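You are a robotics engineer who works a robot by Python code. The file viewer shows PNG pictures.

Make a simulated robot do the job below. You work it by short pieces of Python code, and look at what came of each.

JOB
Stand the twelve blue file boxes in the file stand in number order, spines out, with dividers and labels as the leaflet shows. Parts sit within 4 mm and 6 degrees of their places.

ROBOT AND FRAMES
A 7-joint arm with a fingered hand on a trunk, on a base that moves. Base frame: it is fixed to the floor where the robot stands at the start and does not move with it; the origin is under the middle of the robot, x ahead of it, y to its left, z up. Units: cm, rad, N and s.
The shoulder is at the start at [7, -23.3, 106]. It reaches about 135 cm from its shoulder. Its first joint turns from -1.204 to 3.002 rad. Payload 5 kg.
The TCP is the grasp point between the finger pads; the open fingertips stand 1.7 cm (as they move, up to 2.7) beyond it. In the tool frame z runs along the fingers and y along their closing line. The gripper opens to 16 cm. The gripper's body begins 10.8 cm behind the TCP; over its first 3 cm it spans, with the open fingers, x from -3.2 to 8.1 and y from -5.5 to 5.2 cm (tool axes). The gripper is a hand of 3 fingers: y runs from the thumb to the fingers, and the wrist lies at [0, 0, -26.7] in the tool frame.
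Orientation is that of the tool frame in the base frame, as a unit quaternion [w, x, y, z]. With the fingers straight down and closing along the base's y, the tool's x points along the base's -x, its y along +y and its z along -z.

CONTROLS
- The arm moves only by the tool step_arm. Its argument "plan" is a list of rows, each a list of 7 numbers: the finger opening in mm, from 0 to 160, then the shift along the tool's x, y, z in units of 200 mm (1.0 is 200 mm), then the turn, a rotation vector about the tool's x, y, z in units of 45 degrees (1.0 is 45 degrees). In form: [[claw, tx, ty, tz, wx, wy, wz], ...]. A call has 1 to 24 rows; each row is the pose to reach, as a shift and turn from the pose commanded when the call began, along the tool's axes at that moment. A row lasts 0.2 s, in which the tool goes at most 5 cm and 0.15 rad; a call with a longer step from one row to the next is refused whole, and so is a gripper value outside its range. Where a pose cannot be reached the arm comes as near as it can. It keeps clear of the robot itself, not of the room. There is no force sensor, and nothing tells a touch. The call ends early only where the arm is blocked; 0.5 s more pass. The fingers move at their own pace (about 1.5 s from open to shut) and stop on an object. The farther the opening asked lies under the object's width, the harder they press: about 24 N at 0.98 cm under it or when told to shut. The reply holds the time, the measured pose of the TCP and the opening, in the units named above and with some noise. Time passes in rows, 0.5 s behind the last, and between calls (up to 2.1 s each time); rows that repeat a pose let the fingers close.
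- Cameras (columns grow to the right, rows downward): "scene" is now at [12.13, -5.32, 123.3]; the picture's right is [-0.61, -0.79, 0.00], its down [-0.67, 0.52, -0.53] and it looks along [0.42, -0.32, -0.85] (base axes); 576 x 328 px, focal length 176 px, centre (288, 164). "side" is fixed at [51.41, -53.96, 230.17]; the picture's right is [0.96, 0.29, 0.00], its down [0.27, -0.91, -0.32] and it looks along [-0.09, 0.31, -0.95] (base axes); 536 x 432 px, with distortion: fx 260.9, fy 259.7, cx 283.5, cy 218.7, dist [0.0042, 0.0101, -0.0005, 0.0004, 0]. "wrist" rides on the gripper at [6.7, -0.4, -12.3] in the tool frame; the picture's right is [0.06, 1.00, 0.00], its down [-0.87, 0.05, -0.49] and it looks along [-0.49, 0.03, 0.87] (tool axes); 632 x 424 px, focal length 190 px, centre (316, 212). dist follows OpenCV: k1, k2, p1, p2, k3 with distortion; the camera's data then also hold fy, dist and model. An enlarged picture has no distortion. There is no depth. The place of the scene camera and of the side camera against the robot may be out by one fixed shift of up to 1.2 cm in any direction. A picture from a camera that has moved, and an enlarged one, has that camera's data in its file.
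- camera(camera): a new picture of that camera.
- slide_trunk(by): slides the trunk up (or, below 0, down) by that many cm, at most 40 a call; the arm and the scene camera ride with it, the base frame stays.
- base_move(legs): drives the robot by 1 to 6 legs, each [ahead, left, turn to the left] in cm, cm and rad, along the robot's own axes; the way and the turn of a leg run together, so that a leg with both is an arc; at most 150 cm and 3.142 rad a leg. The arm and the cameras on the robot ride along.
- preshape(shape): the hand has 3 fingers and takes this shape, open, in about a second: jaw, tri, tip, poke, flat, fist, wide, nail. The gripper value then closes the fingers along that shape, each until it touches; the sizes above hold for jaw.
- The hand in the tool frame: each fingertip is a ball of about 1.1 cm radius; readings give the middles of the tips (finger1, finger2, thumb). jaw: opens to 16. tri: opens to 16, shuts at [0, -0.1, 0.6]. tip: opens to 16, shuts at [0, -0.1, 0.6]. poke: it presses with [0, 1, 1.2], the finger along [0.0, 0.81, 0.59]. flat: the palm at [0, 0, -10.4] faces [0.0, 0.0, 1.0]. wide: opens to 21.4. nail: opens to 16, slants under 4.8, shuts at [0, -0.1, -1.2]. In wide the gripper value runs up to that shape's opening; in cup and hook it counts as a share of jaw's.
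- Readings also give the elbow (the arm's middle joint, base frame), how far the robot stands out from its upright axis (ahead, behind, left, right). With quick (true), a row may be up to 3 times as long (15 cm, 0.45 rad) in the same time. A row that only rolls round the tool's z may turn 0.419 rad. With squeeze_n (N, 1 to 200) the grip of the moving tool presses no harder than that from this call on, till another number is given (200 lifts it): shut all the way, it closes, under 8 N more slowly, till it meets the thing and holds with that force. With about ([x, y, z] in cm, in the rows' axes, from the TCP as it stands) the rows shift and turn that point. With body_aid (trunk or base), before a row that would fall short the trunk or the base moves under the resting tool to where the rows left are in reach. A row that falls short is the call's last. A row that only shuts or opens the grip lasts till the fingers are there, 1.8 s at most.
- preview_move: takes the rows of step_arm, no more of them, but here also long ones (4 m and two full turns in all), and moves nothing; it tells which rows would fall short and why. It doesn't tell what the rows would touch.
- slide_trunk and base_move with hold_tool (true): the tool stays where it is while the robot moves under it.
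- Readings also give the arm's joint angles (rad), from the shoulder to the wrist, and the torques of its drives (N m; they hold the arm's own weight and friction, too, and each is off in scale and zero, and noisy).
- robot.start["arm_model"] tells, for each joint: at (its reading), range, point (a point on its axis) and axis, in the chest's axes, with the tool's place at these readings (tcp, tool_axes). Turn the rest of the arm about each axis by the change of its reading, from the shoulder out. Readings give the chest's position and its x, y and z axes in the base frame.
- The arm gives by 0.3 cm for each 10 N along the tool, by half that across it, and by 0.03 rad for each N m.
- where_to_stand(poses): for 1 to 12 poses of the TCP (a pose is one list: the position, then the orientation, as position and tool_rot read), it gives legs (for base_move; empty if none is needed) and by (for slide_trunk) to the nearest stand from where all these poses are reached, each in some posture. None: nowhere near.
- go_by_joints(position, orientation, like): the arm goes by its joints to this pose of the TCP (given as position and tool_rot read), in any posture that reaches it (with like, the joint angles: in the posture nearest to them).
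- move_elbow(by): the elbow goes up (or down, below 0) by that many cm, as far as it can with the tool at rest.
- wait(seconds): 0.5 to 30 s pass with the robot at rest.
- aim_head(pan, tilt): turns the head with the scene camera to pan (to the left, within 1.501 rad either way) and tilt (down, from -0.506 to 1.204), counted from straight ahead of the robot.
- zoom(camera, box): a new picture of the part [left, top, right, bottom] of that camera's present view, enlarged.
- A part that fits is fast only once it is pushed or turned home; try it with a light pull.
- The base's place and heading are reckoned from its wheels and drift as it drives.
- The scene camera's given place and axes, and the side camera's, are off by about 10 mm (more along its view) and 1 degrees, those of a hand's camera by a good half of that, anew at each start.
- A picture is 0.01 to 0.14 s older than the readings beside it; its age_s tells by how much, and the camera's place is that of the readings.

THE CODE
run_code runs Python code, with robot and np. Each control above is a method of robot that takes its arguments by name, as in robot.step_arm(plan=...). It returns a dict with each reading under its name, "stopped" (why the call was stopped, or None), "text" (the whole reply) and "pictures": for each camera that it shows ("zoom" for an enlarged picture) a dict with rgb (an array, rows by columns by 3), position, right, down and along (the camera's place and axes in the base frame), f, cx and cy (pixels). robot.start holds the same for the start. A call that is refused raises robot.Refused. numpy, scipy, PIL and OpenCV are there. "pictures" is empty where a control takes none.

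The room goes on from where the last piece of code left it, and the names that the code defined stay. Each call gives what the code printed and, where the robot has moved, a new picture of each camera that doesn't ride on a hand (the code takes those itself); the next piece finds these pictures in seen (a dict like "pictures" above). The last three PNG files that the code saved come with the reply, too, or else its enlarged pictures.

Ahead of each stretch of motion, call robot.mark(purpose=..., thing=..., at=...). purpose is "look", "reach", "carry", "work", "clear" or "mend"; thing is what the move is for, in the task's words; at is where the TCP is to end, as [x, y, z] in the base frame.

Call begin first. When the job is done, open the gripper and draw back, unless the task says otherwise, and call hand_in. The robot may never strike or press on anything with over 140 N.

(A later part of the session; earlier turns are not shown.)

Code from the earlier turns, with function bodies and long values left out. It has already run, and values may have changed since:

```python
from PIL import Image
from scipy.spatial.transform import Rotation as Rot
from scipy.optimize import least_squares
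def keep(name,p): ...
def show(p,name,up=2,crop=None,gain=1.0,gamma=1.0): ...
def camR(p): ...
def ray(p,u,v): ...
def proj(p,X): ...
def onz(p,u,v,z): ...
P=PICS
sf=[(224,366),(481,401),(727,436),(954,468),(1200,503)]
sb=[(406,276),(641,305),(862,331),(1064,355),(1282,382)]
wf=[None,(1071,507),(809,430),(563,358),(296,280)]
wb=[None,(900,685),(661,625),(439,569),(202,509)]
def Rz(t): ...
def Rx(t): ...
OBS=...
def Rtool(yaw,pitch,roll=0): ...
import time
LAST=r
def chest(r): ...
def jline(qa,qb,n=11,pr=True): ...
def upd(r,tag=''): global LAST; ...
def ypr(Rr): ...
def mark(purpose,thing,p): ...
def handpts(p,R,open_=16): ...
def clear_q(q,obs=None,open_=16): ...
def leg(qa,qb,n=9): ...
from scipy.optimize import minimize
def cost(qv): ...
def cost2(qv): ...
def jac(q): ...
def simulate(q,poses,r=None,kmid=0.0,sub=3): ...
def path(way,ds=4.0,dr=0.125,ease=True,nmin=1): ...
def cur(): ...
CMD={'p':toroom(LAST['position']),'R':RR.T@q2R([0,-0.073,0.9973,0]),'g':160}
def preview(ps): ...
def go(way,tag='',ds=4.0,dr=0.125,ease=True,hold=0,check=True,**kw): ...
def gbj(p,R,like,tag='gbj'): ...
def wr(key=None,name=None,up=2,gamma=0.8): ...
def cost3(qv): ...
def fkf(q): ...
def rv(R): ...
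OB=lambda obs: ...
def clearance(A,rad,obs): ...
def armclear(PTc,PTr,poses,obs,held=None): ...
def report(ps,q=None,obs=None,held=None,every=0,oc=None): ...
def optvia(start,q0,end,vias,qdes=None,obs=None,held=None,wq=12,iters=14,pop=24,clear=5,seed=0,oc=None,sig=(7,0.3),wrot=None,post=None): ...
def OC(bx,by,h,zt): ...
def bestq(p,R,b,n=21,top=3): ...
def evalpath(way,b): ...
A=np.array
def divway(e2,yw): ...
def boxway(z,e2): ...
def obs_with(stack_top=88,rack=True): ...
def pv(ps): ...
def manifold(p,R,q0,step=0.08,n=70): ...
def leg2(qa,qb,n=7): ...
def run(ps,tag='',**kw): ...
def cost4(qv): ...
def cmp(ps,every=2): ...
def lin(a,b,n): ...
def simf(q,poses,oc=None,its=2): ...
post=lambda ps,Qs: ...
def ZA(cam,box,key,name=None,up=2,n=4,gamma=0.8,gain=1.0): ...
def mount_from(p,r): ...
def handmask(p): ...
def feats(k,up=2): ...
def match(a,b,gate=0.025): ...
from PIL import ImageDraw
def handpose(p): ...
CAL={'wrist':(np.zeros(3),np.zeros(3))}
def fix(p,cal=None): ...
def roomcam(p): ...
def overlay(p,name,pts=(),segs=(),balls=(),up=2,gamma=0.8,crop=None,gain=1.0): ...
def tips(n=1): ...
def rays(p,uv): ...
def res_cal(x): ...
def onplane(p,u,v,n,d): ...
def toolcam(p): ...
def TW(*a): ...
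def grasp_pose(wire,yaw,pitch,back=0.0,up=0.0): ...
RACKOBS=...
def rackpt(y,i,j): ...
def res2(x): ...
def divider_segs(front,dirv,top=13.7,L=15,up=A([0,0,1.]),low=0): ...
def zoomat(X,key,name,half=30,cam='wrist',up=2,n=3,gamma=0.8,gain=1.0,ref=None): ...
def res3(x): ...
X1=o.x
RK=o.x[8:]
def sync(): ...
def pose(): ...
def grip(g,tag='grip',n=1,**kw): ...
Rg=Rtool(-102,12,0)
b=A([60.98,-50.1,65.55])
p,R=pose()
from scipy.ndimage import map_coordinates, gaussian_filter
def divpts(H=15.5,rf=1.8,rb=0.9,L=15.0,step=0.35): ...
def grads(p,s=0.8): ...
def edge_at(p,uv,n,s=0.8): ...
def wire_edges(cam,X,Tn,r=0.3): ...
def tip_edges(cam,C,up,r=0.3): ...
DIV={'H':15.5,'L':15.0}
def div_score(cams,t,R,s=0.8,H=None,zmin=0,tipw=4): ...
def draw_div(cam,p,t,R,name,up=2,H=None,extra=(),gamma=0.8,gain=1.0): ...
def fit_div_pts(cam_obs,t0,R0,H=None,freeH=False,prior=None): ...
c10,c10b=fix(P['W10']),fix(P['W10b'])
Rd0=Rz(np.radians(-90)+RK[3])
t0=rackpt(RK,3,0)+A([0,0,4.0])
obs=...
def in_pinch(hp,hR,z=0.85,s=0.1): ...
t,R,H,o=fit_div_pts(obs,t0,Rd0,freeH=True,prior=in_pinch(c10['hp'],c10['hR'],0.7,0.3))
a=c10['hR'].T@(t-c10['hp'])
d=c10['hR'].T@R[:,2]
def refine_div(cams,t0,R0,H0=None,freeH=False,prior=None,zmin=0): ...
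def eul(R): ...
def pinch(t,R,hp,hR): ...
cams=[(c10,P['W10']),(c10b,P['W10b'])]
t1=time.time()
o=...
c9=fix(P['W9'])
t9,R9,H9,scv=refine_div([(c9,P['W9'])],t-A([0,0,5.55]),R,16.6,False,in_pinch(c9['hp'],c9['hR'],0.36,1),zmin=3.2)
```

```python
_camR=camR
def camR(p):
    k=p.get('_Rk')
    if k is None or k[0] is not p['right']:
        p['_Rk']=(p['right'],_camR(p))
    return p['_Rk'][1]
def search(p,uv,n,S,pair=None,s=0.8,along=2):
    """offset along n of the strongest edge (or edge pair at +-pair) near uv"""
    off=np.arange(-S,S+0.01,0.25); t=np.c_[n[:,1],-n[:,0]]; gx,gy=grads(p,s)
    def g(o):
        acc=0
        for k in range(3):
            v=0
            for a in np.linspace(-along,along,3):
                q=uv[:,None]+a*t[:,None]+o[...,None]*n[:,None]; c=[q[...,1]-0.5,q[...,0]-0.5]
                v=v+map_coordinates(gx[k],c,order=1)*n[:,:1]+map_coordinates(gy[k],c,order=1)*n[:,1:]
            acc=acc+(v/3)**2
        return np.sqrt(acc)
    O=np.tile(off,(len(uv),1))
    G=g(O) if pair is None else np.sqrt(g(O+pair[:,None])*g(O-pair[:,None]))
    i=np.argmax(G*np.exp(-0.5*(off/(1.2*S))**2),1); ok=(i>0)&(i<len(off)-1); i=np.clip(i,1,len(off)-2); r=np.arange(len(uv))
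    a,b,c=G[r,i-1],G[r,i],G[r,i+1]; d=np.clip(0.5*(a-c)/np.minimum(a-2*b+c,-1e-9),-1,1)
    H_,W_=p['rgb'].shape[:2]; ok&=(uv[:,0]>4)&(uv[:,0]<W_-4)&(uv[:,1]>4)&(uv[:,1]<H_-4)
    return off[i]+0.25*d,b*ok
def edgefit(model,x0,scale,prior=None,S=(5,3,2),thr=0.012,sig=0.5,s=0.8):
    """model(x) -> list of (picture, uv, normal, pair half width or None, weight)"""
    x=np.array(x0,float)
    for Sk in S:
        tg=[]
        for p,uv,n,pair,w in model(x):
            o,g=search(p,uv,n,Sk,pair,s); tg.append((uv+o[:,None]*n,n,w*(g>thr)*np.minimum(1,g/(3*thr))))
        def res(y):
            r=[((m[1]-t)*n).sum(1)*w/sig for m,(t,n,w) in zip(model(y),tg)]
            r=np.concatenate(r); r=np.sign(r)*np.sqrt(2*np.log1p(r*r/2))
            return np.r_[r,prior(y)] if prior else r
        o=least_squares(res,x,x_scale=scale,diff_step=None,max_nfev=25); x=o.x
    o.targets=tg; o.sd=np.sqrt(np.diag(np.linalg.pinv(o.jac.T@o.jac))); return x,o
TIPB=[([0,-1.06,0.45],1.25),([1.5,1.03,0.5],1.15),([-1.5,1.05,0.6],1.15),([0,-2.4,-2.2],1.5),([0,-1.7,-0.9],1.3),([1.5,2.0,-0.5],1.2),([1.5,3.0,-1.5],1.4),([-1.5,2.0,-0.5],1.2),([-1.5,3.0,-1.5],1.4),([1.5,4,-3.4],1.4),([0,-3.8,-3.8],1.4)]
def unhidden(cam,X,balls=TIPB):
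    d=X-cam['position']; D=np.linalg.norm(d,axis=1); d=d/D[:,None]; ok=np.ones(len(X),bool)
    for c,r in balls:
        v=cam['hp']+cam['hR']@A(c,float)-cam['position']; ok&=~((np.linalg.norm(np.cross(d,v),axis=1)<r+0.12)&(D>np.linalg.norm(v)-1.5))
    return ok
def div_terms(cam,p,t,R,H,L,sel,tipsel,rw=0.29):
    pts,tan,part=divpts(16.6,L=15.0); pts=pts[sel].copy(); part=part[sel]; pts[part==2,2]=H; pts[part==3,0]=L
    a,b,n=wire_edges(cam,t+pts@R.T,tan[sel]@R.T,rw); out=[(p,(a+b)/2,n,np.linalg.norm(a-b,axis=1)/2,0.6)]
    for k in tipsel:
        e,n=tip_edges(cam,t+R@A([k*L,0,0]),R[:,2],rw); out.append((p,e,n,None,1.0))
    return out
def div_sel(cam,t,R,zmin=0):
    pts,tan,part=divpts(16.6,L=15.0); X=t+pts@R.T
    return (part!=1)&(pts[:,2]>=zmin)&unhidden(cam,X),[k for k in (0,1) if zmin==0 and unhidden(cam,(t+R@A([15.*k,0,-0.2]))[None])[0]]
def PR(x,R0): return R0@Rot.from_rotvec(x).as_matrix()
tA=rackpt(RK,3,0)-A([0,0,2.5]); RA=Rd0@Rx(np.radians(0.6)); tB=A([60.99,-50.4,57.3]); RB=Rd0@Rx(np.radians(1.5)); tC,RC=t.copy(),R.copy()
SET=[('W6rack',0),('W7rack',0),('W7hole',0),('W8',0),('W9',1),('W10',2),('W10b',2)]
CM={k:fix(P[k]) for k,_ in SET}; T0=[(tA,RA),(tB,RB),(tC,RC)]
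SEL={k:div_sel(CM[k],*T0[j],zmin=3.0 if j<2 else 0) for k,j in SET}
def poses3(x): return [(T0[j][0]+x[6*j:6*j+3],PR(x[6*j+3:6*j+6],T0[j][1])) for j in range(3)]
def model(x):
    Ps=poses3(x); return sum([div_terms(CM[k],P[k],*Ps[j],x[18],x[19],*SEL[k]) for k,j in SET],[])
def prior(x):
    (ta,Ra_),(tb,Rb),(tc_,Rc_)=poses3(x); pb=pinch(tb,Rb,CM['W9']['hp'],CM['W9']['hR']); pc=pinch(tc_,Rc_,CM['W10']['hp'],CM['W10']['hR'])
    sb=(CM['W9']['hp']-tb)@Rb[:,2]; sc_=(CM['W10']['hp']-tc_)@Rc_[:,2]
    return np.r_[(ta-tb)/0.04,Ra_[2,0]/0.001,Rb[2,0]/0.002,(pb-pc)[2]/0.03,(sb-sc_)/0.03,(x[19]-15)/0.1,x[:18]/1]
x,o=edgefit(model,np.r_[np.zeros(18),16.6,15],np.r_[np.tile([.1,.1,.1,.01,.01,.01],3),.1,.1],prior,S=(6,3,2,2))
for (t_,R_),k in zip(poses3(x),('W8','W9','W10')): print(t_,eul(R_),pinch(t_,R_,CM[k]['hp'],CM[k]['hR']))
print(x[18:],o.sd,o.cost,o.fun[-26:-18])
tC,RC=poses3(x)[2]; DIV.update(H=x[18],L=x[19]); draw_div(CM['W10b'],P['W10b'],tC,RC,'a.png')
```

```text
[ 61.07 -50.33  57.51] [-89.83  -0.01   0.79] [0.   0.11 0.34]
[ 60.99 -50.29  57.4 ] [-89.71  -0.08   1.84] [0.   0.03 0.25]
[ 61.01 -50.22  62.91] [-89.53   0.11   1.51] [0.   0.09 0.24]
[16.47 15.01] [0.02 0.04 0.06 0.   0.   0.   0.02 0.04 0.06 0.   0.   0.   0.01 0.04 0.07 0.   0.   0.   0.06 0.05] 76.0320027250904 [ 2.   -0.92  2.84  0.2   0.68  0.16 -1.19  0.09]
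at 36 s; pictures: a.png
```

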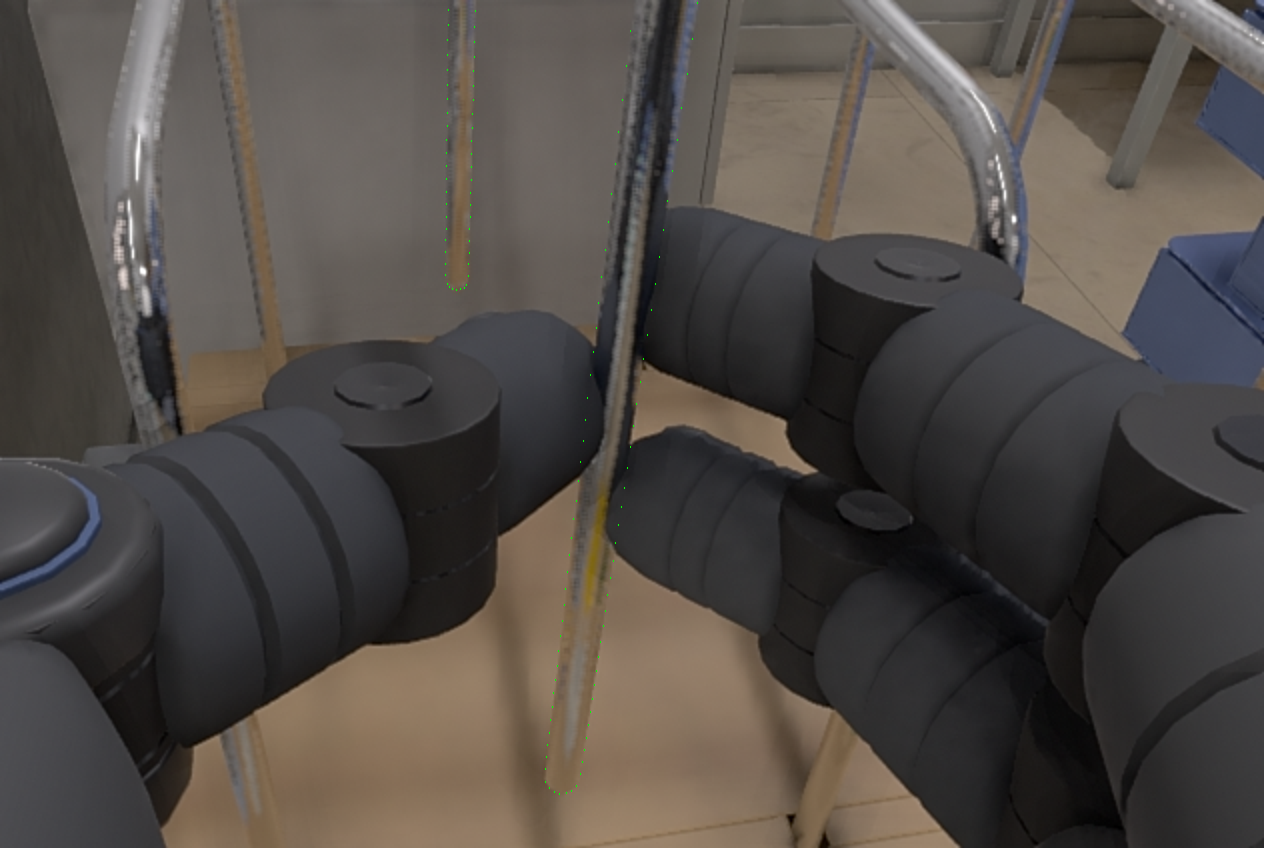

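```python
def set_held(t,R,cam): 
    global HELD
    HELD=(cam['hR'].T@(t-cam['hp']),cam['hR'].T@R); return HELD
def hand_for(t,R): 
    Rh=R@HELD[1].T; return A(t,float)-Rh@HELD[0],Rh
set_held(tC,RC,CM['W10']); print(HELD[0],eul(HELD[1]))
def div_held_pts(): return A([HELD[0]+HELD[1]@A(x,float) for x in ([0,0,-0.3],[15,0,-0.3],[15,0,16.8],[0,0,16.8],[7,0,16.8],[15,0,8])])
OBS['mid']=([79.5,-35,83],[125,88,91.6])
oc_=dict(OBS); oc_['rack']=([44,-66,50],[68,-37,62]); oc_['desk']=([-70,-160,0],[82,-69,79])
s0=(0,CMD['p'],CMD['R']); s1=(0,CMD['p']+A([0,9,4.5]),CMD['R']); s2=(0,CMD['p']+A([-1,19,11]),Rtool(-97,12))
pa_,Ra_=hand_for([74,52,100],np.eye(3)); en=(0,pa_,Ra_); print(pa_,ypr(Ra_))
V,c=optvia([s0,s1,s2],LAST['joint angles'],[en],[(0,[60,5,100],Rtool(-50,10))],qdes=None,iters=12,pop=20,sig=(5,0.12),clear=6,obs=oc_,held=div_held_pts())
print(c,[(v[1].round(0),ypr(v[2]).round(0)) for v in V]); ps=path([s0,s1,s2]+V+[en]); qe=report(ps,every=3,obs=oc_,held=div_held_pts()); print(pv(ps[1::2]+[ps[-1]]))
pe,Re=hand_for([91.7,52,93],np.eye(3)); report(path([en,(0,pe,Re)]),q=qe)
```

```text
[-7.79 -0.15  1.85] [ -46.56  -72.81 -133.  ]
[ 73.79  52.14 108.01] [-12.75  11.63  -1.74]
51.54596182533257 [(array([ 61.,   4., 103.]), array([-41.,   3.,   8.]))]
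rows 30 q_end [ 1.01 -0.31  0.11  1.53  1.17 -0.53  0.51] minmarg [1.95 0.08 1.57 0.45 0.16 1.47 1.69] err 0.011 body 4.1 arm 6.2 mid hand 1.6 rack [0, 8]
    [ 61. -48.  72.] [-102.   12.    0.] [1.01 0.56 1.   0.65 1.22 0.33 1.31] [30.  6. 83.]
    [ 61. -38.  78.] [-100.   12.    0.] [0.97 0.38 0.89 0.99 1.29 0.24 1.14] [29. 16. 78.]
    [ 60. -28.  84.] [-92.  12.   1.] [0.9  0.21 0.78 1.35 1.26 0.13 0.91] [26. 25. 74.]
    [ 60. -18.  91.] [-76.  10.   4.] [ 0.84  0.08  0.67  1.66  1.18 -0.06  0.71] [22. 31. 70.]
    [60. -9. 98.] [-61.   7.   6.] [ 0.82 -0.02  0.56  1.88  1.11 -0.24  0.57] [19. 36. 70.]
    [ 61.   2. 103.] [-45.   4.   7.] [ 0.8  -0.11  0.47  2.03  1.05 -0.44  0.49] [16. 41. 69.]
    [ 62.  14. 105.] [-35.   5.   5.] [ 0.82 -0.2   0.36  2.05  1.09 -0.47  0.39] [14. 46. 71.]
    [ 64.  25. 106.] [-28.   7.   3.] [ 0.87 -0.27  0.26  1.96  1.14 -0.47  0.35] [13. 50. 73.]
    [ 68.  37. 107.] [-22.   9.   1.] [ 0.92 -0.3   0.18  1.82  1.18 -0.48  0.38] [13. 52. 76.]
    [ 72.  48. 108.] [-15.  11.  -1.] [ 0.98 -0.32  0.13  1.62  1.17 -0.51  0.46] [14. 54. 79.]
every row is in reach
rows 7 q_end [ 1.13 -0.15  0.18  1.04  0.87 -0.45  0.93] minmarg [1.84 0.11 2.38 1.   0.32 1.47 2.07] err 0.005 body 5.3 arm 14.5 mid hand 6.7 mid [6, 4]
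at 36 s; pictures: scene, side
```

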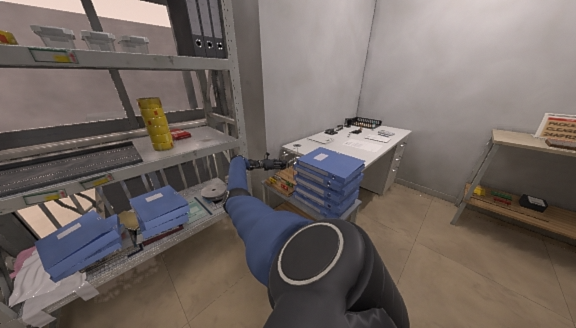

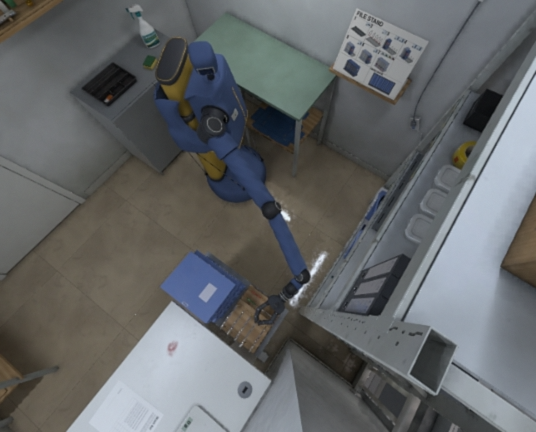

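```python
post=lambda ps,Qs: 25*max(0,0.05-Qs[:,1].min())
V,c=optvia([s0,s1,s2],LAST['joint angles'],[en],[(0,[58,-5,98],Rtool(-40,10)),(0,[62,25,105],Rtool(-5,10))],qdes=A([0.95,0.2,-0.3,1.55,0.8,-0.9,1.4]),wq=8,iters=16,pop=26,sig=(4,0.15),clear=5,obs=oc_,held=div_held_pts(),post=post)
print(c,[(v[1].round(0),ypr(v[2]).round(0)) for v in V]); ps=path([s0,s1,s2]+V+[en]); qe=report(ps,every=3,obs=oc_,held=div_held_pts()); print(pv(ps[1::2]+[ps[-1]]))
report(ps[7:],q=simf(LAST['joint angles'],ps[:7])[0][-1],obs=oc_,held=div_held_pts())
```

```text
57.51805512651879 [(array([66., -1., 99.]), array([-50., -17.,   4.])), (array([ 72.,  23., 105.]), array([-4.,  4., -0.]))]
rows 30 q_end [ 1.   -0.19 -0.06  1.51  1.27 -0.65  0.59] minmarg [1.73 0.21 1.57 0.56 0.16 0.99 1.69] err 0.019 body 6.1 arm 6.2 mid hand 1.6 rack [0, 8]
    [ 61. -48.  72.] [-102.   12.    0.] [1.01 0.56 1.   0.65 1.22 0.33 1.31] [30.  6. 83.]
    [ 61. -38.  78.] [-100.   12.    0.] [0.97 0.38 0.89 0.99 1.29 0.24 1.14] [29. 16. 78.]
    [ 60. -28.  84.] [-92.   9.   2.] [0.88 0.21 0.77 1.35 1.25 0.15 0.94] [25. 25. 73.]
    [ 62. -18.  91.] [-76.  -0.   5.] [0.75 0.1  0.63 1.61 1.09 0.03 0.87] [19. 29. 67.]
    [65. -8. 96.] [-60. -10.   5.] [ 0.65  0.06  0.5   1.76  0.92 -0.06  0.88] [15. 29. 63.]
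    [ 67.   3. 100.] [-42. -14.   2.] [ 0.58  0.05  0.4   1.87  0.75 -0.25  0.89] [12. 29. 61.]
    [ 70.  13. 103.] [-22.  -5.  -1.] [ 0.64  0.02  0.36  1.95  0.66 -0.65  0.84] [13. 32. 63.]
    [ 73.  24. 105.] [-4.  4. -0.] [ 0.73 -0.    0.35  1.95  0.53 -1.02  0.87] [16. 34. 66.]
    [ 73.  35. 106.] [-8.  7. -1.] [ 0.84 -0.04  0.09  1.81  1.02 -0.89  0.63] [19. 39. 71.]
    [ 74.  47. 108.] [-11.  10.  -1.] [ 0.96 -0.15 -0.03  1.61  1.22 -0.71  0.57] [19. 46. 77.]
every row is in reach
rows 23 q_end [ 1.   -0.19 -0.06  1.51  1.27 -0.65  0.59] minmarg [1.73 0.21 1.84 0.56 0.19 0.99 2.08] err 0.019 body 6.1 arm 15.5 mid hand 3.9 tape [12, 9]
at 36 s; pictures: scene, side
```

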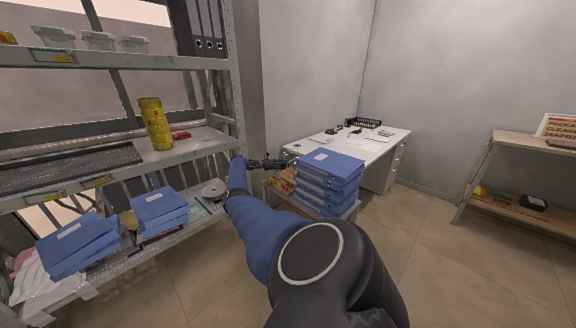

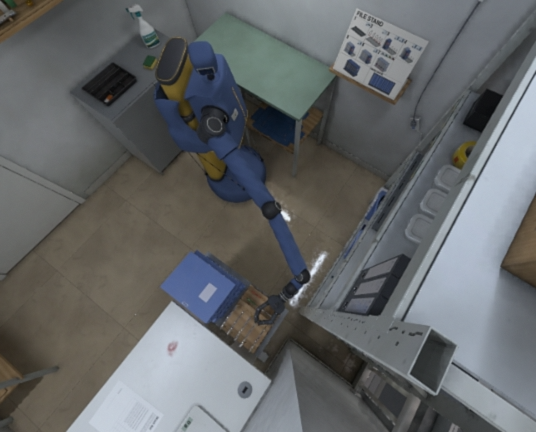

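```python
V=[(0,A([61,0,100.]),Rtool(-48,0,3)),(0,A([65,29,106.]),Rtool(-18,6,0))]
ps=path([s0,s1,s2]+V+[en]); report(ps[7:],q=simf(LAST['joint angles'],ps[:7])[0][-1],obs=oc_,held=div_held_pts()); t=pv(ps[1::2]+[ps[-1]]); print(t,len(ps))
if 'every' in t:
    mark('carry','divider',[91.2,52.1,97])
    run(ps,'carry1')
    upd(robot.aim_head(pan=-0.35,tilt=0.35),'head')
    wr('W11','a.png'); ZA('wrist',[150,60,480,281],'W11z','b.png',2,gamma=0.7)
```

```text
rows 23 q_end [ 1.01 -0.3   0.09  1.53  1.17 -0.54  0.51] minmarg [1.87 0.09 1.82 0.46 0.24 1.36 2.16] err 0.009 body 3.8 arm 15.0 green hand 6.0 mid [8, 9]
every row is in reach 30
carry1 t 41.4 stop None room [ 65.77  33.18 106.65] ypr [-17.18   7.27  -0.43] open 0.26 q [ 0.84 -0.21  0.14  1.95  1.2  -0.66  0.33] el [14. 47. 72.] zc 105.82
carry1 t 43.2 stop None room [ 73.56  52.24 108.12] ypr [-13.04  11.77  -1.93] open 0.26 q [ 1.01 -0.26  0.03  1.54  1.23 -0.59  0.53] el [17. 52. 80.] zc 105.69
   model [ 1.01 -0.3   0.09  1.53  1.17 -0.54  0.51]
head t 44.8 stop None room [ 73.55  52.23 108.11] ypr [-12.85  11.69  -1.88] open 0.26 q [ 1.01 -0.26  0.03  1.54  1.23 -0.59  0.53] el [17. 52. 80.] zc 105.69
at 45 s; pictures: scene, side, a.png, b.png
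```

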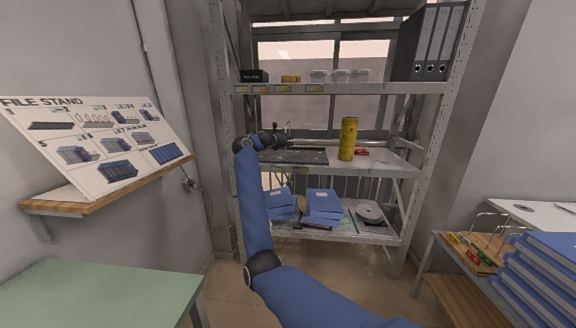

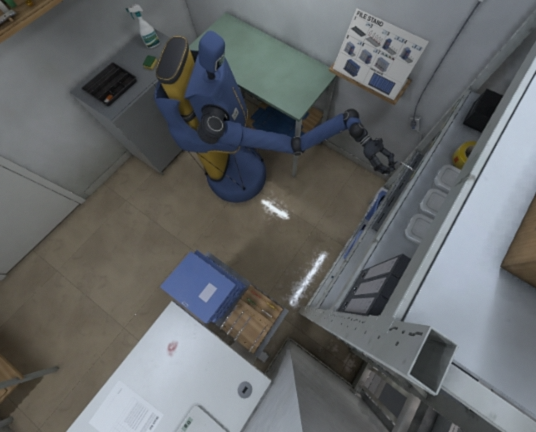

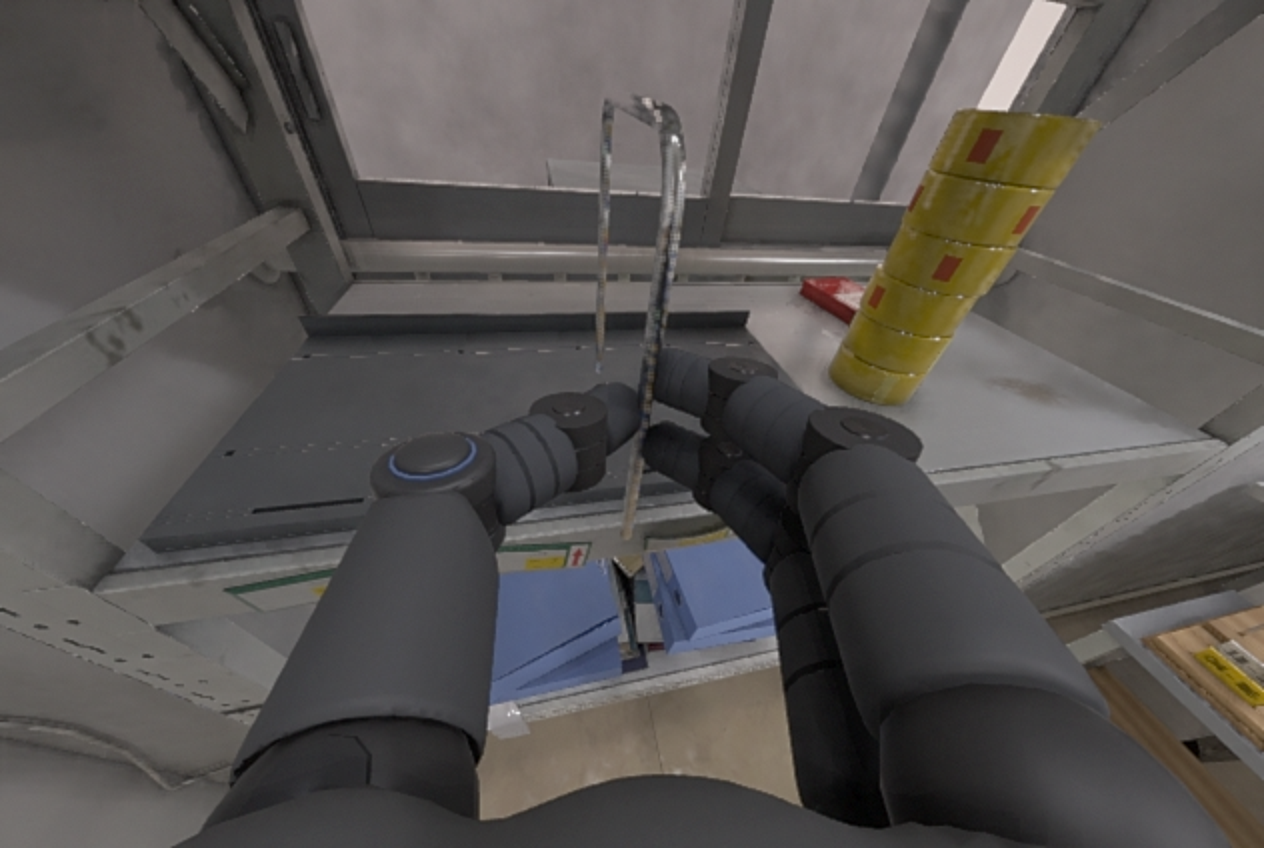

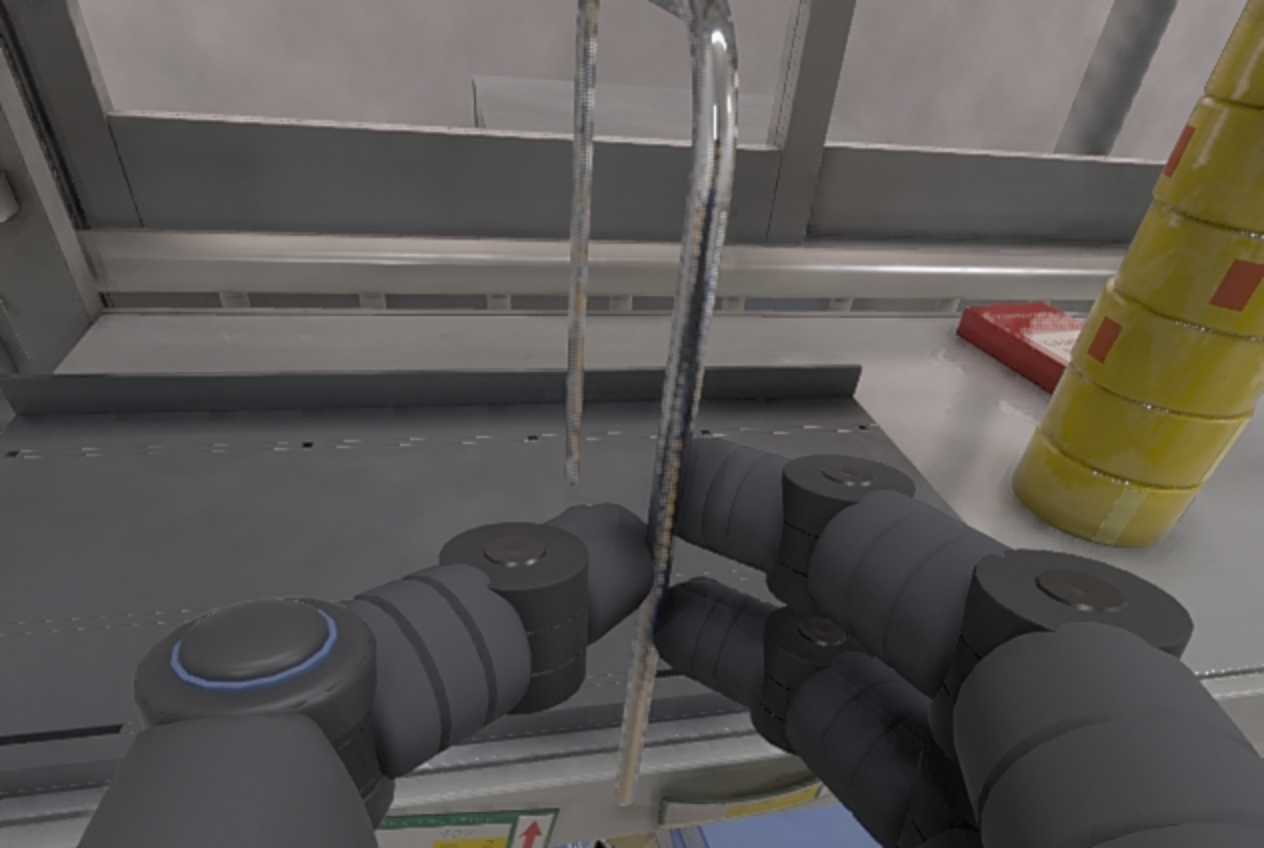

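```python
ZA('wrist',[20,145,240,310],'W11L','a.png',2,gamma=0.6)
ZA('wrist',[215,135,395,215],'W11B','b.png',2,gamma=0.6)
keep('S5',seen['scene'])
ZA('scene',[228,120,348,188],'S5stand','c.png',2.2,gamma=0.7)
ZA('scene',[245,175,365,243],'S5low'); ZA('side',[360,125,430,205],'D5hand')
```

```text
at 45 s; pictures: a.png, b.png, c.png
```

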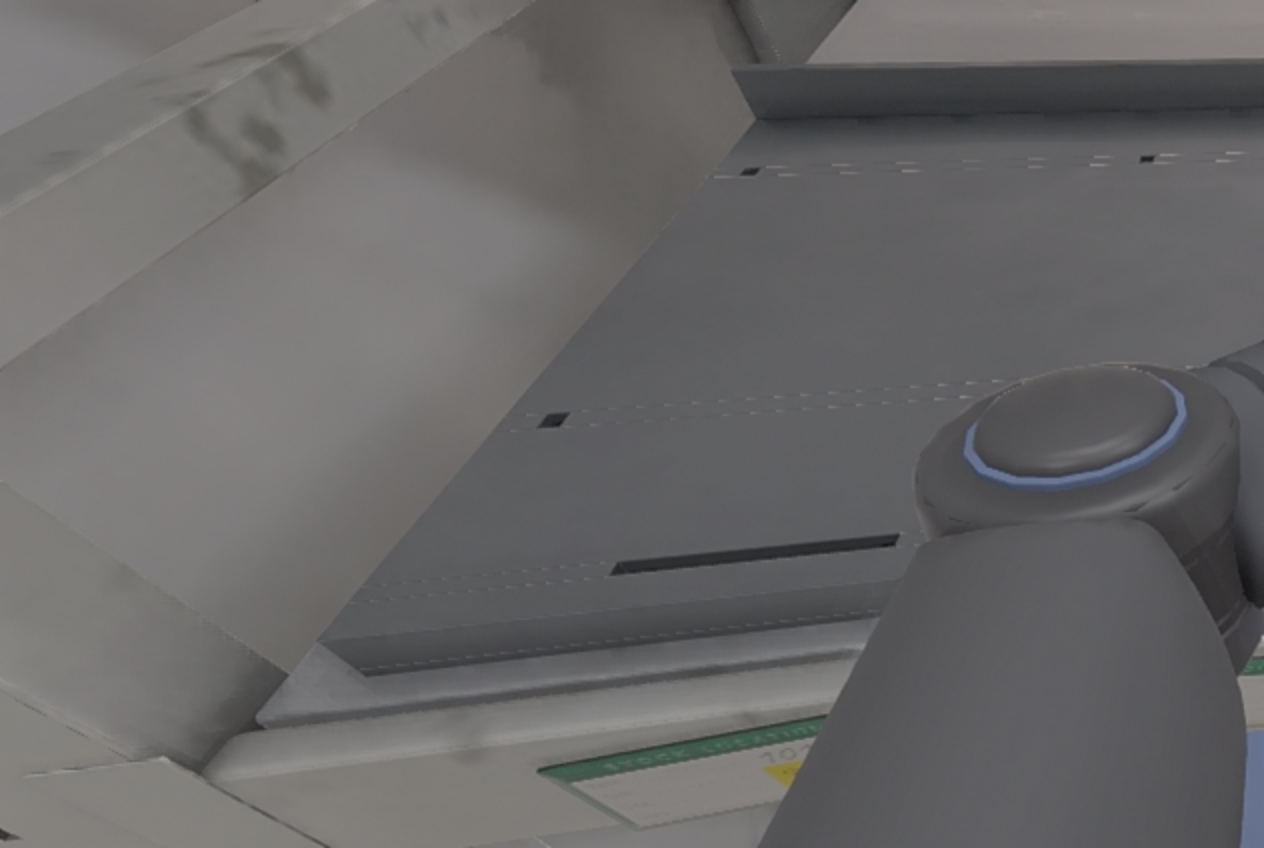

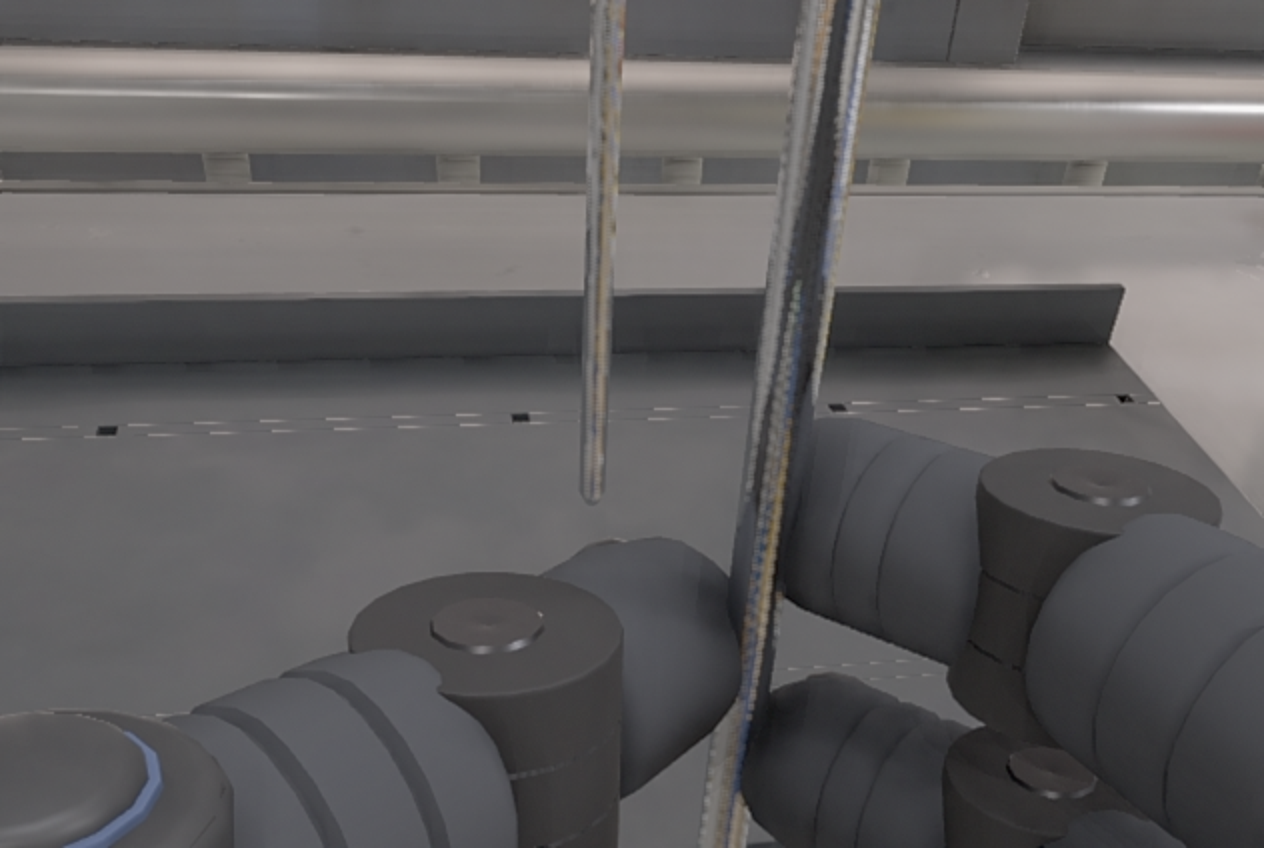

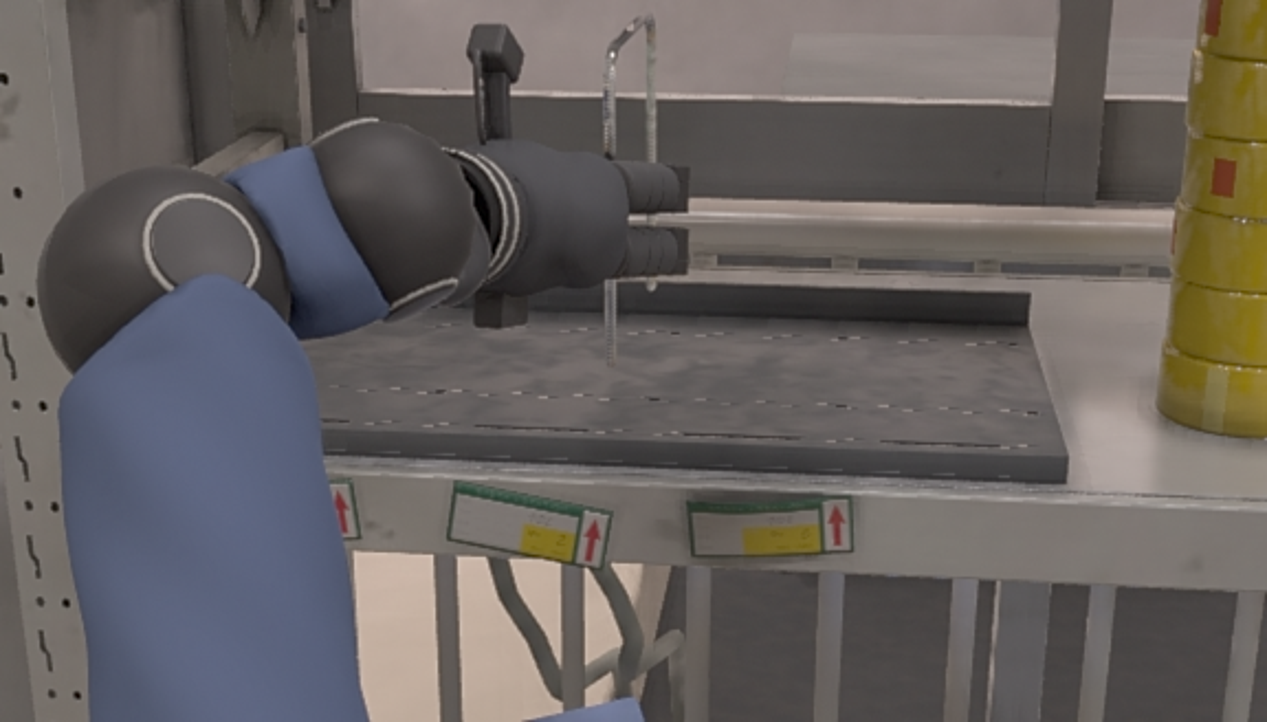

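```python
SN=['x','y','z','yaw','a2','a3','a4','a5','L','sx','s1','s2','s3','s4','sw','fx','yl','yr','rx','th','rh']
SV0=A([91.4,82.3,91.3,0,15.7,29.4,41.2,53,15,-6,7.8,22.5,35.3,47.1,7.1,-7.2,1.4,-54.4,19,2,3])
def spt(v,name):
    d=dict(zip(SN,v)); k=name[0]
    if k=='H': q=[d['L']*int(name[2]),-([0,d['a2'],d['a3'],d['a4'],d['a5']][int(name[1])-1]),0]
    elif k=='S': q=[d['sx'],-d['s'+name[1]]+{'l':1,'r':-1,'c':0}[name[2]]*d['sw']/2,0]
    else: q=[d['fx'] if k in 'FB' else d['rx'],d['yl'] if name[1]=='L' else d['yr'],{'F':0,'B':-d['th'],'R':0,'T':d['rh']}[k]]
    return A(v[:3])+Rz(v[3])@A(q,float)
SOBS={'W11L':(2,0.6,dict(H10=(554,420),H11=(750,172),H21=(1147,159),S1l=(615,568),S1r=(897,540),FL=(319,642),BL=(369,676),RL=(756,119),TL=(732,69))),
 'W11B':(2,0.6,dict(H21=(107,430),H31=(520,417),H41=(837,408),H51=(1124,398),RR=(1109,345),TR=(1121,290))),
 'W4':(2,0.7,dict(FL=(449,246),H10=(513,253),H20=(582,319),H30=(661,396))),
 'W2':(2,0.7,dict(FL=(446,281),H30=(619,458),H40=(683,542),H50=(763,650)))}
FOBS={'W0stand':(2,0.6,dict(H20=wf[1],H30=wf[2],H40=wf[3],H50=wf[4],H21=wb[1],H31=wb[2],H41=wb[3],H51=wb[4],S4r=(405,180),S4l=(571,232),S3r=(681,267),S3l=(833,314),S2r=(955,353),S2l=(1094,395),FR=(318,121),RR=(150,562))),
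 'S1stand':(2.5,0.5,dict(**{'H%d0'%(i+1):sf[i] for i in range(5)},**{'H%d1'%(i+1):sb[i] for i in range(5)},S1l=(205,421),S1r=(322,437),S2l=(461,460),S2r=(591,479),S3l=(704,497),S3r=(845,518),S4l=(947,535),S4r=(1101,557),FL=(90,418),FR=(1183,588),BR=(1181,624),RL=(437,252),TL=(434,214),TR=(1333,311)))}
def moved(c,y):
    q=dict(c); Rc=Rot.from_rotvec(y[3:6]).as_matrix()@camR(c); q.update(position=c['position']+y[:3],right=Rc[:,0],down=Rc[:,1],along=Rc[:,2]); return q
FC={'W0stand':fix(P['W0stand']),'S1stand':roomcam(P['S1stand'])}
RACKOBS+=[('W8',3,0,566,603),('W8',3,1,469,209),('W8',1,1,777,193),('W8',4,1,300,219),('W10',3,0,573,826)]
def res4(x):
    r=list(res3(x[:14])); cal=(x[:3],x[3:6]); v=x[14:35]
    for k,(s,sg,ob) in SOBS.items():
        c=fix(P[k],cal); r+=list(((proj(c,[spt(v,n) for n in ob])-A(list(ob.values()))/s)/sg).ravel())
    for i,(k,(s,sg,ob)) in enumerate(FOBS.items()):
        c=moved(FC[k],x[35+6*i:41+6*i]); r+=list(((proj(c,[spt(v,n) for n in ob])-A(list(ob.values()))/s)/sg).ravel())
    return np.r_[r,(v[8]-x[13])/0.01]
XS=np.r_[[.3]*3,[.01]*3,.1,.1,.3,.3,.3,.01,.1,.1,[.3]*3,.01,[.3]*17,[.5]*3,[.01]*3,[.5]*3,[.01]*3]
x0=np.r_[X1,SV0,np.zeros(12)]; t1=time.time()
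o=least_squares(res4,x0,loss='soft_l1',x_scale=XS,max_nfev=25); o=least_squares(res4,o.x,loss='cauchy',f_scale=1.5,x_scale=XS,max_nfev=20); X2=o.x
sd=np.sqrt(np.diag(np.linalg.inv(o.jac.T@o.jac)))
print(time.time()-t1,o.x[:3],np.degrees(o.x[3:6]),o.x[8:14],sd[:3],np.degrees(sd[3:6])); SV=o.x[14:35]
print({n:(round(float(a),3),round(float(b),2)) for n,a,b in zip(SN,SV,sd[14:35])}); print(o.fun[-145:].round(1))
CAL['wrist']=(o.x[:3],o.x[3:6]); RK=o.x[8:14]
```

```text
13.807219982147217 [ 0.   -0.18  0.06] [0.5  0.07 0.35] [ 60.97 -50.48  59.76   0.01   5.02  15.04] [0.03 0.03 0.05] [0.05 0.05 0.05]
{'x': (90.946, 0.12), 'y': (81.607, 0.12), 'z': (91.885, 0.1), 'yaw': (0.011, 0.0), 'a2': (16.036, 0.08), 'a3': (30.077, 0.12), 'a4': (42.125, 0.16), 'a5': (54.182, 0.2), 'L': (15.038, 0.05), 'sx': (-6.404, 0.04), 's1': (7.985, 0.06), 's2': (23.014, 0.11), 's3': (36.077, 0.15), 's4': (48.115, 0.19), 'sw': (7.087, 0.04), 'fx': (-7.837, 0.05), 'yl': (1.378, 0.04), 'yr': (-55.696, 0.21), 'rx': (19.72, 0.09), 'th': (1.736, 0.04), 'rh': (2.429, 0.05)}
[-0.9  0.2 -0.2 -0.1 -0.8 -0.1  0.2  1.   0.2 -0.8  0.2  0.4  0.1 -2.3 -1.2 -5.7  0.8  0.6 -0.3  0.2 -0.4 -0.6  0.2  0.  -0.2  0.3  0.3 -0.5  0.4 -0.5 -0.2
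  0.6  1.1 -0.1 -0.4  0.8 -0.1  0.4  0.3  0.5 -0.  -0.1 -0.2  0.8 -0.2 -1.6  3.5 -0.3 -0.  -0.9  0.3 -0.4  0.5  0.4  0.8  0.3  1.1 -1.9 -0.2 -0.9 -0.3 -0.1
 -1.1 -2.3  0.2 -0.4 -0.4 -0.1 -0.1  0.1 -0.4  0.1  0.4  0.2  0.4 -0.1  1.   0.  -0.1 -0.1  0.3  0.4 -0.1  0.2  0.4 -0.1 -0.   0.2 -0.  -0.5 -0.6  0.5  0.2
 -0.3 -2.3 -0.4  1.2 -0.6  0.5  0.3 -0.3 -0.1  0.2 -0.   0.2 -0.3  1.3  0.4 -0.1 -0.3 -0.3  0.2  0.7  0.6  0.2 -0.  -0.5  0.1  0.2  1.7 -0.2  0.1 -0.6  0.7
  0.2  0.1  0.2  0.4  0.6 -0.7 -0.1  0.3 -1.  -0.2 -1.2 -1.   0.2 -0.3  0.4 -1.1 -1.2 -0.4 -0.6  0.5  0.2]
at 45 s; pictures: none, as the robot has not moved
```

```python
SOBS['W11L'][2].pop('BL'); SOBS['W4'][2].pop('FL')
def res5(x): return np.r_[res4(x),(x[18:23]-A([16,30,42,54,15]))/0.02,(x[24:28]-A([8,23,36,48]))/0.03]
o=least_squares(res5,X2,loss='cauchy',f_scale=1.5,x_scale=XS,max_nfev=20); X2=o.x; SV=o.x[14:35]; CAL['wrist']=(o.x[:3],o.x[3:6]); RK=o.x[8:14]
print(o.x[:3],np.degrees(o.x[3:6]),RK,{n:round(float(a),3) for n,a in zip(SN,SV)})
DIV.update(H=16.5,L=15.0)
def fit_held(keys,pinch_z=None,S=(6,3,2),verbose=True,zs=0.05):
    cm={k:fix(P[k]) for k in keys}; c0=cm[keys[0]]; th,Rh=HELD
    W=lambda x,c:(c['hp']+c['hR']@(th+x[:3]),c['hR']@PR(x[3:6],Rh))
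    sel={k:div_sel(cm[k],*W(np.zeros(6),cm[k])) for k in keys}
    pz=pinch(th,Rh,np.zeros(3),np.eye(3))[2] if pinch_z is None else pinch_z
    model=lambda x:sum([div_terms(cm[k],P[k],*W(x,cm[k]),DIV['H'],DIV['L'],*sel[k]) for k in keys],[])
    prior=lambda x:np.r_[(pinch(th+x[:3],PR(x[3:6],Rh),np.zeros(3),np.eye(3))[2]-pz)/zs,x[:3]/1,x[3:6]/0.1]
    x,o=edgefit(model,np.zeros(6),A([.1,.1,.1,.01,.01,.01]),prior,S=S)
    t,R=W(x,c0); set_held(t,R,c0)
    if verbose: print('held change',x[:3],np.degrees(x[3:]),'tips',t,t+R[:,0]*15,'eul',eul(R),'pinch',pinch(t,R,c0['hp'],c0['hR']),'sd',o.sd[:3],'cost',round(o.cost,1),len(o.fun))
    return t,R
t,R=fit_held(['W10','W10b']); t,R=fit_held(['W11z','W11B'])
RS=Rz(SV[3])
ph,Rh=hand_for(spt(SV,'H30')+A([0,0,1.3]),RS); print(ph,ypr(Rh))
mark('carry','divider',ph-A([0,0,2.8]))
go([(0,ph+A([-6,0,4]),Rh),(0,ph,Rh)],'hover1',ds=3.5,hold=1)
ZA('wrist',[210,40,450,290],'W12'); ZA('wrist',[255,160,385,285],'W12b')
t,R=fit_held(['W12','W12b'])
def hole_poly(n,h=0.35): return A([spt(SV,n)+Rz(SV[3])@A([a*h,b*h,0]) for a,b in ((1,1),(1,-1),(-1,-1),(-1,1))])
draw_div(fix(P['W12b']),P['W12b'],t,R,'a.png',extra=[hole_poly('H30'),hole_poly('H31')],gamma=0.6)
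print(spt(SV,'H30'),spt(SV,'H31'))
```

```text
[-0.   -0.18  0.08] [0.5  0.07 0.35] [ 60.96 -50.48  59.78   0.01   5.01  15.  ] {'x': 90.872, 'y': 81.539, 'z': 91.956, 'yaw': 0.01, 'a2': 16.0, 'a3': 29.999, 'a4': 42.003, 'a5': 54.006, 'L': 15.002, 'sx': -6.394, 's1': 7.989, 's2': 22.992, 's3': 35.997, 's4': 47.991, 'sw': 7.062, 'fx': -7.823, 'yl': 1.36, 'yr': -55.529, 'rx': 19.66, 'th': 1.75, 'rh': 2.428}
held change [-0.05  0.01  0.06] [-0.04 -0.16  0.01] tips [ 60.99 -50.26  62.85] [ 61.11 -65.26  62.86] eul [-89.53  -0.05   1.47] pinch [0.   0.1  0.27] sd [0.01 0.01 0.01] cost 31.1 229
held change [-0.51 -0.02  0.59] [-0.75 -3.35  0.08] tips [74.26 52.04 99.36] [ 89.24  52.06 100.23] eul [ 0.06 -3.32 -0.88] pinch [0.   0.1  0.22] sd [0.02 0.01 0.02] cost 36.9 229
[ 90.99  51.68 101.98] [-12.25  15.23  -1.76]
hover1 t 46.8 stop None room [ 91.12  51.79 101.92] ypr [-12.53  15.42  -1.86] open 0.26 q [ 1.15 -0.14  0.17  1.06  0.93 -0.54  0.88] el [23. 48. 86.] zc 105.82
   model [ 1.15 -0.13  0.15  1.05  0.93 -0.56  0.91]
held change [ 0.01 -0.03 -0.16] [ 0.31  0.54 -0.12] tips [91.2  51.66 93.36] [106.2   51.77  93.18] eul [0.42 0.65 0.3 ] pinch [0.   0.09 0.16] sd [0.01 0.01 0.02] cost 46.9 227
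[91.19 51.54 91.96] [106.19  51.7   91.96]
at 47 s; pictures: scene, side, a.png
```

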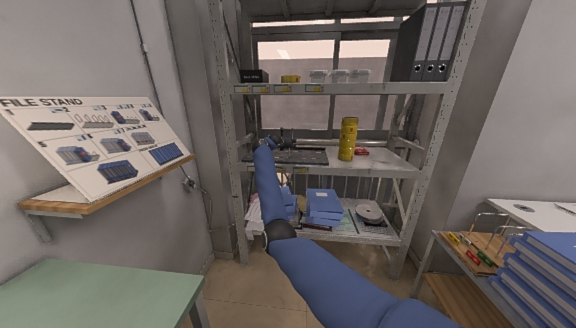

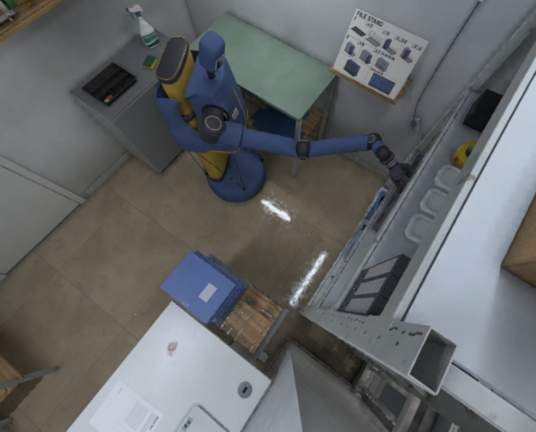

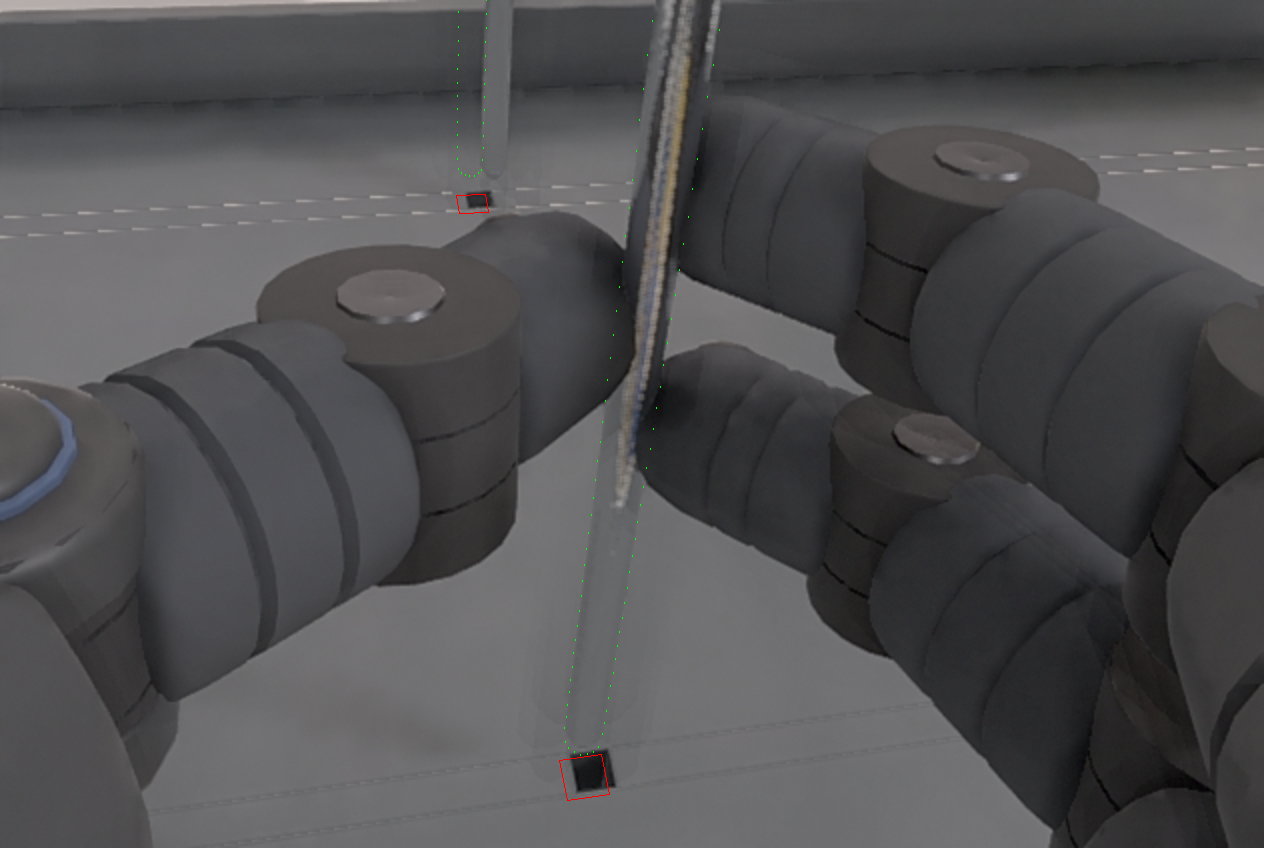

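```python
SOBS['W12b']=(2,0.4,dict(H30=(593,771),H31=(480,199)))
o=least_squares(res5,X2,loss='cauchy',f_scale=1.5,x_scale=XS,max_nfev=20); X2=o.x; SV=o.x[14:35]; CAL['wrist']=(o.x[:3],o.x[3:6]); RK=o.x[8:14]
print(o.x[:3],np.degrees(o.x[3:6]),SV[:3],np.degrees(SV[3]))
c=fix(P['W12b']); print(proj(c,[spt(SV,'H30'),spt(SV,'H31')])*2, onz(c,593/2,771/2,SV[2]),onz(c,480/2,199/2,SV[2]),spt(SV,'H30'),spt(SV,'H31'))
HELD=(HELD[0],HELD[1]@Rz(np.radians(-2.1)))
t,R=fit_held(['W12','W12b'],S=(5,3,2),zs=0.15)
def enh(p,lo=None,hi=None):
    a=np.asarray(p['rgb'],np.float32); g=a.mean(2); m=gaussian_filter(g,12); q=dict(p); q['rgb']=np.clip(128+(a-m[...,None])*5,0,255); return q
draw_div(fix(P['W12b']),enh(P['W12b']),t,R,'a.png',extra=[hole_poly('H30'),hole_poly('H31')],gamma=1)
draw_div(fix(P['W12']),P['W12'],t,R,'b.png',gamma=0.7)
print(robot.camera(camera='wrist')['text'])
```

```text
[-0.03 -0.21  0.06] [0.45 0.17 0.31] [90.84 81.43 92.02] 0.7475369265324361
[[592.5  771.93]
 [475.91 201.56]] [91.25 51.4  92.02] [106.32  51.5   92.02] [91.24 51.41 92.02] [106.23  51.61  92.02]
held change [-0.1  -0.01  0.11] [ 0.02  0.15 -0.09] tips [91.28 51.65 93.23] [106.27  51.18  93.02] eul [-1.78  0.81  0.3 ] pinch [0.   0.09 0.27] sd [0.01 0.01 0.02] cost 34.4 229
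taken
at 47 s; pictures: a.png, b.png
```

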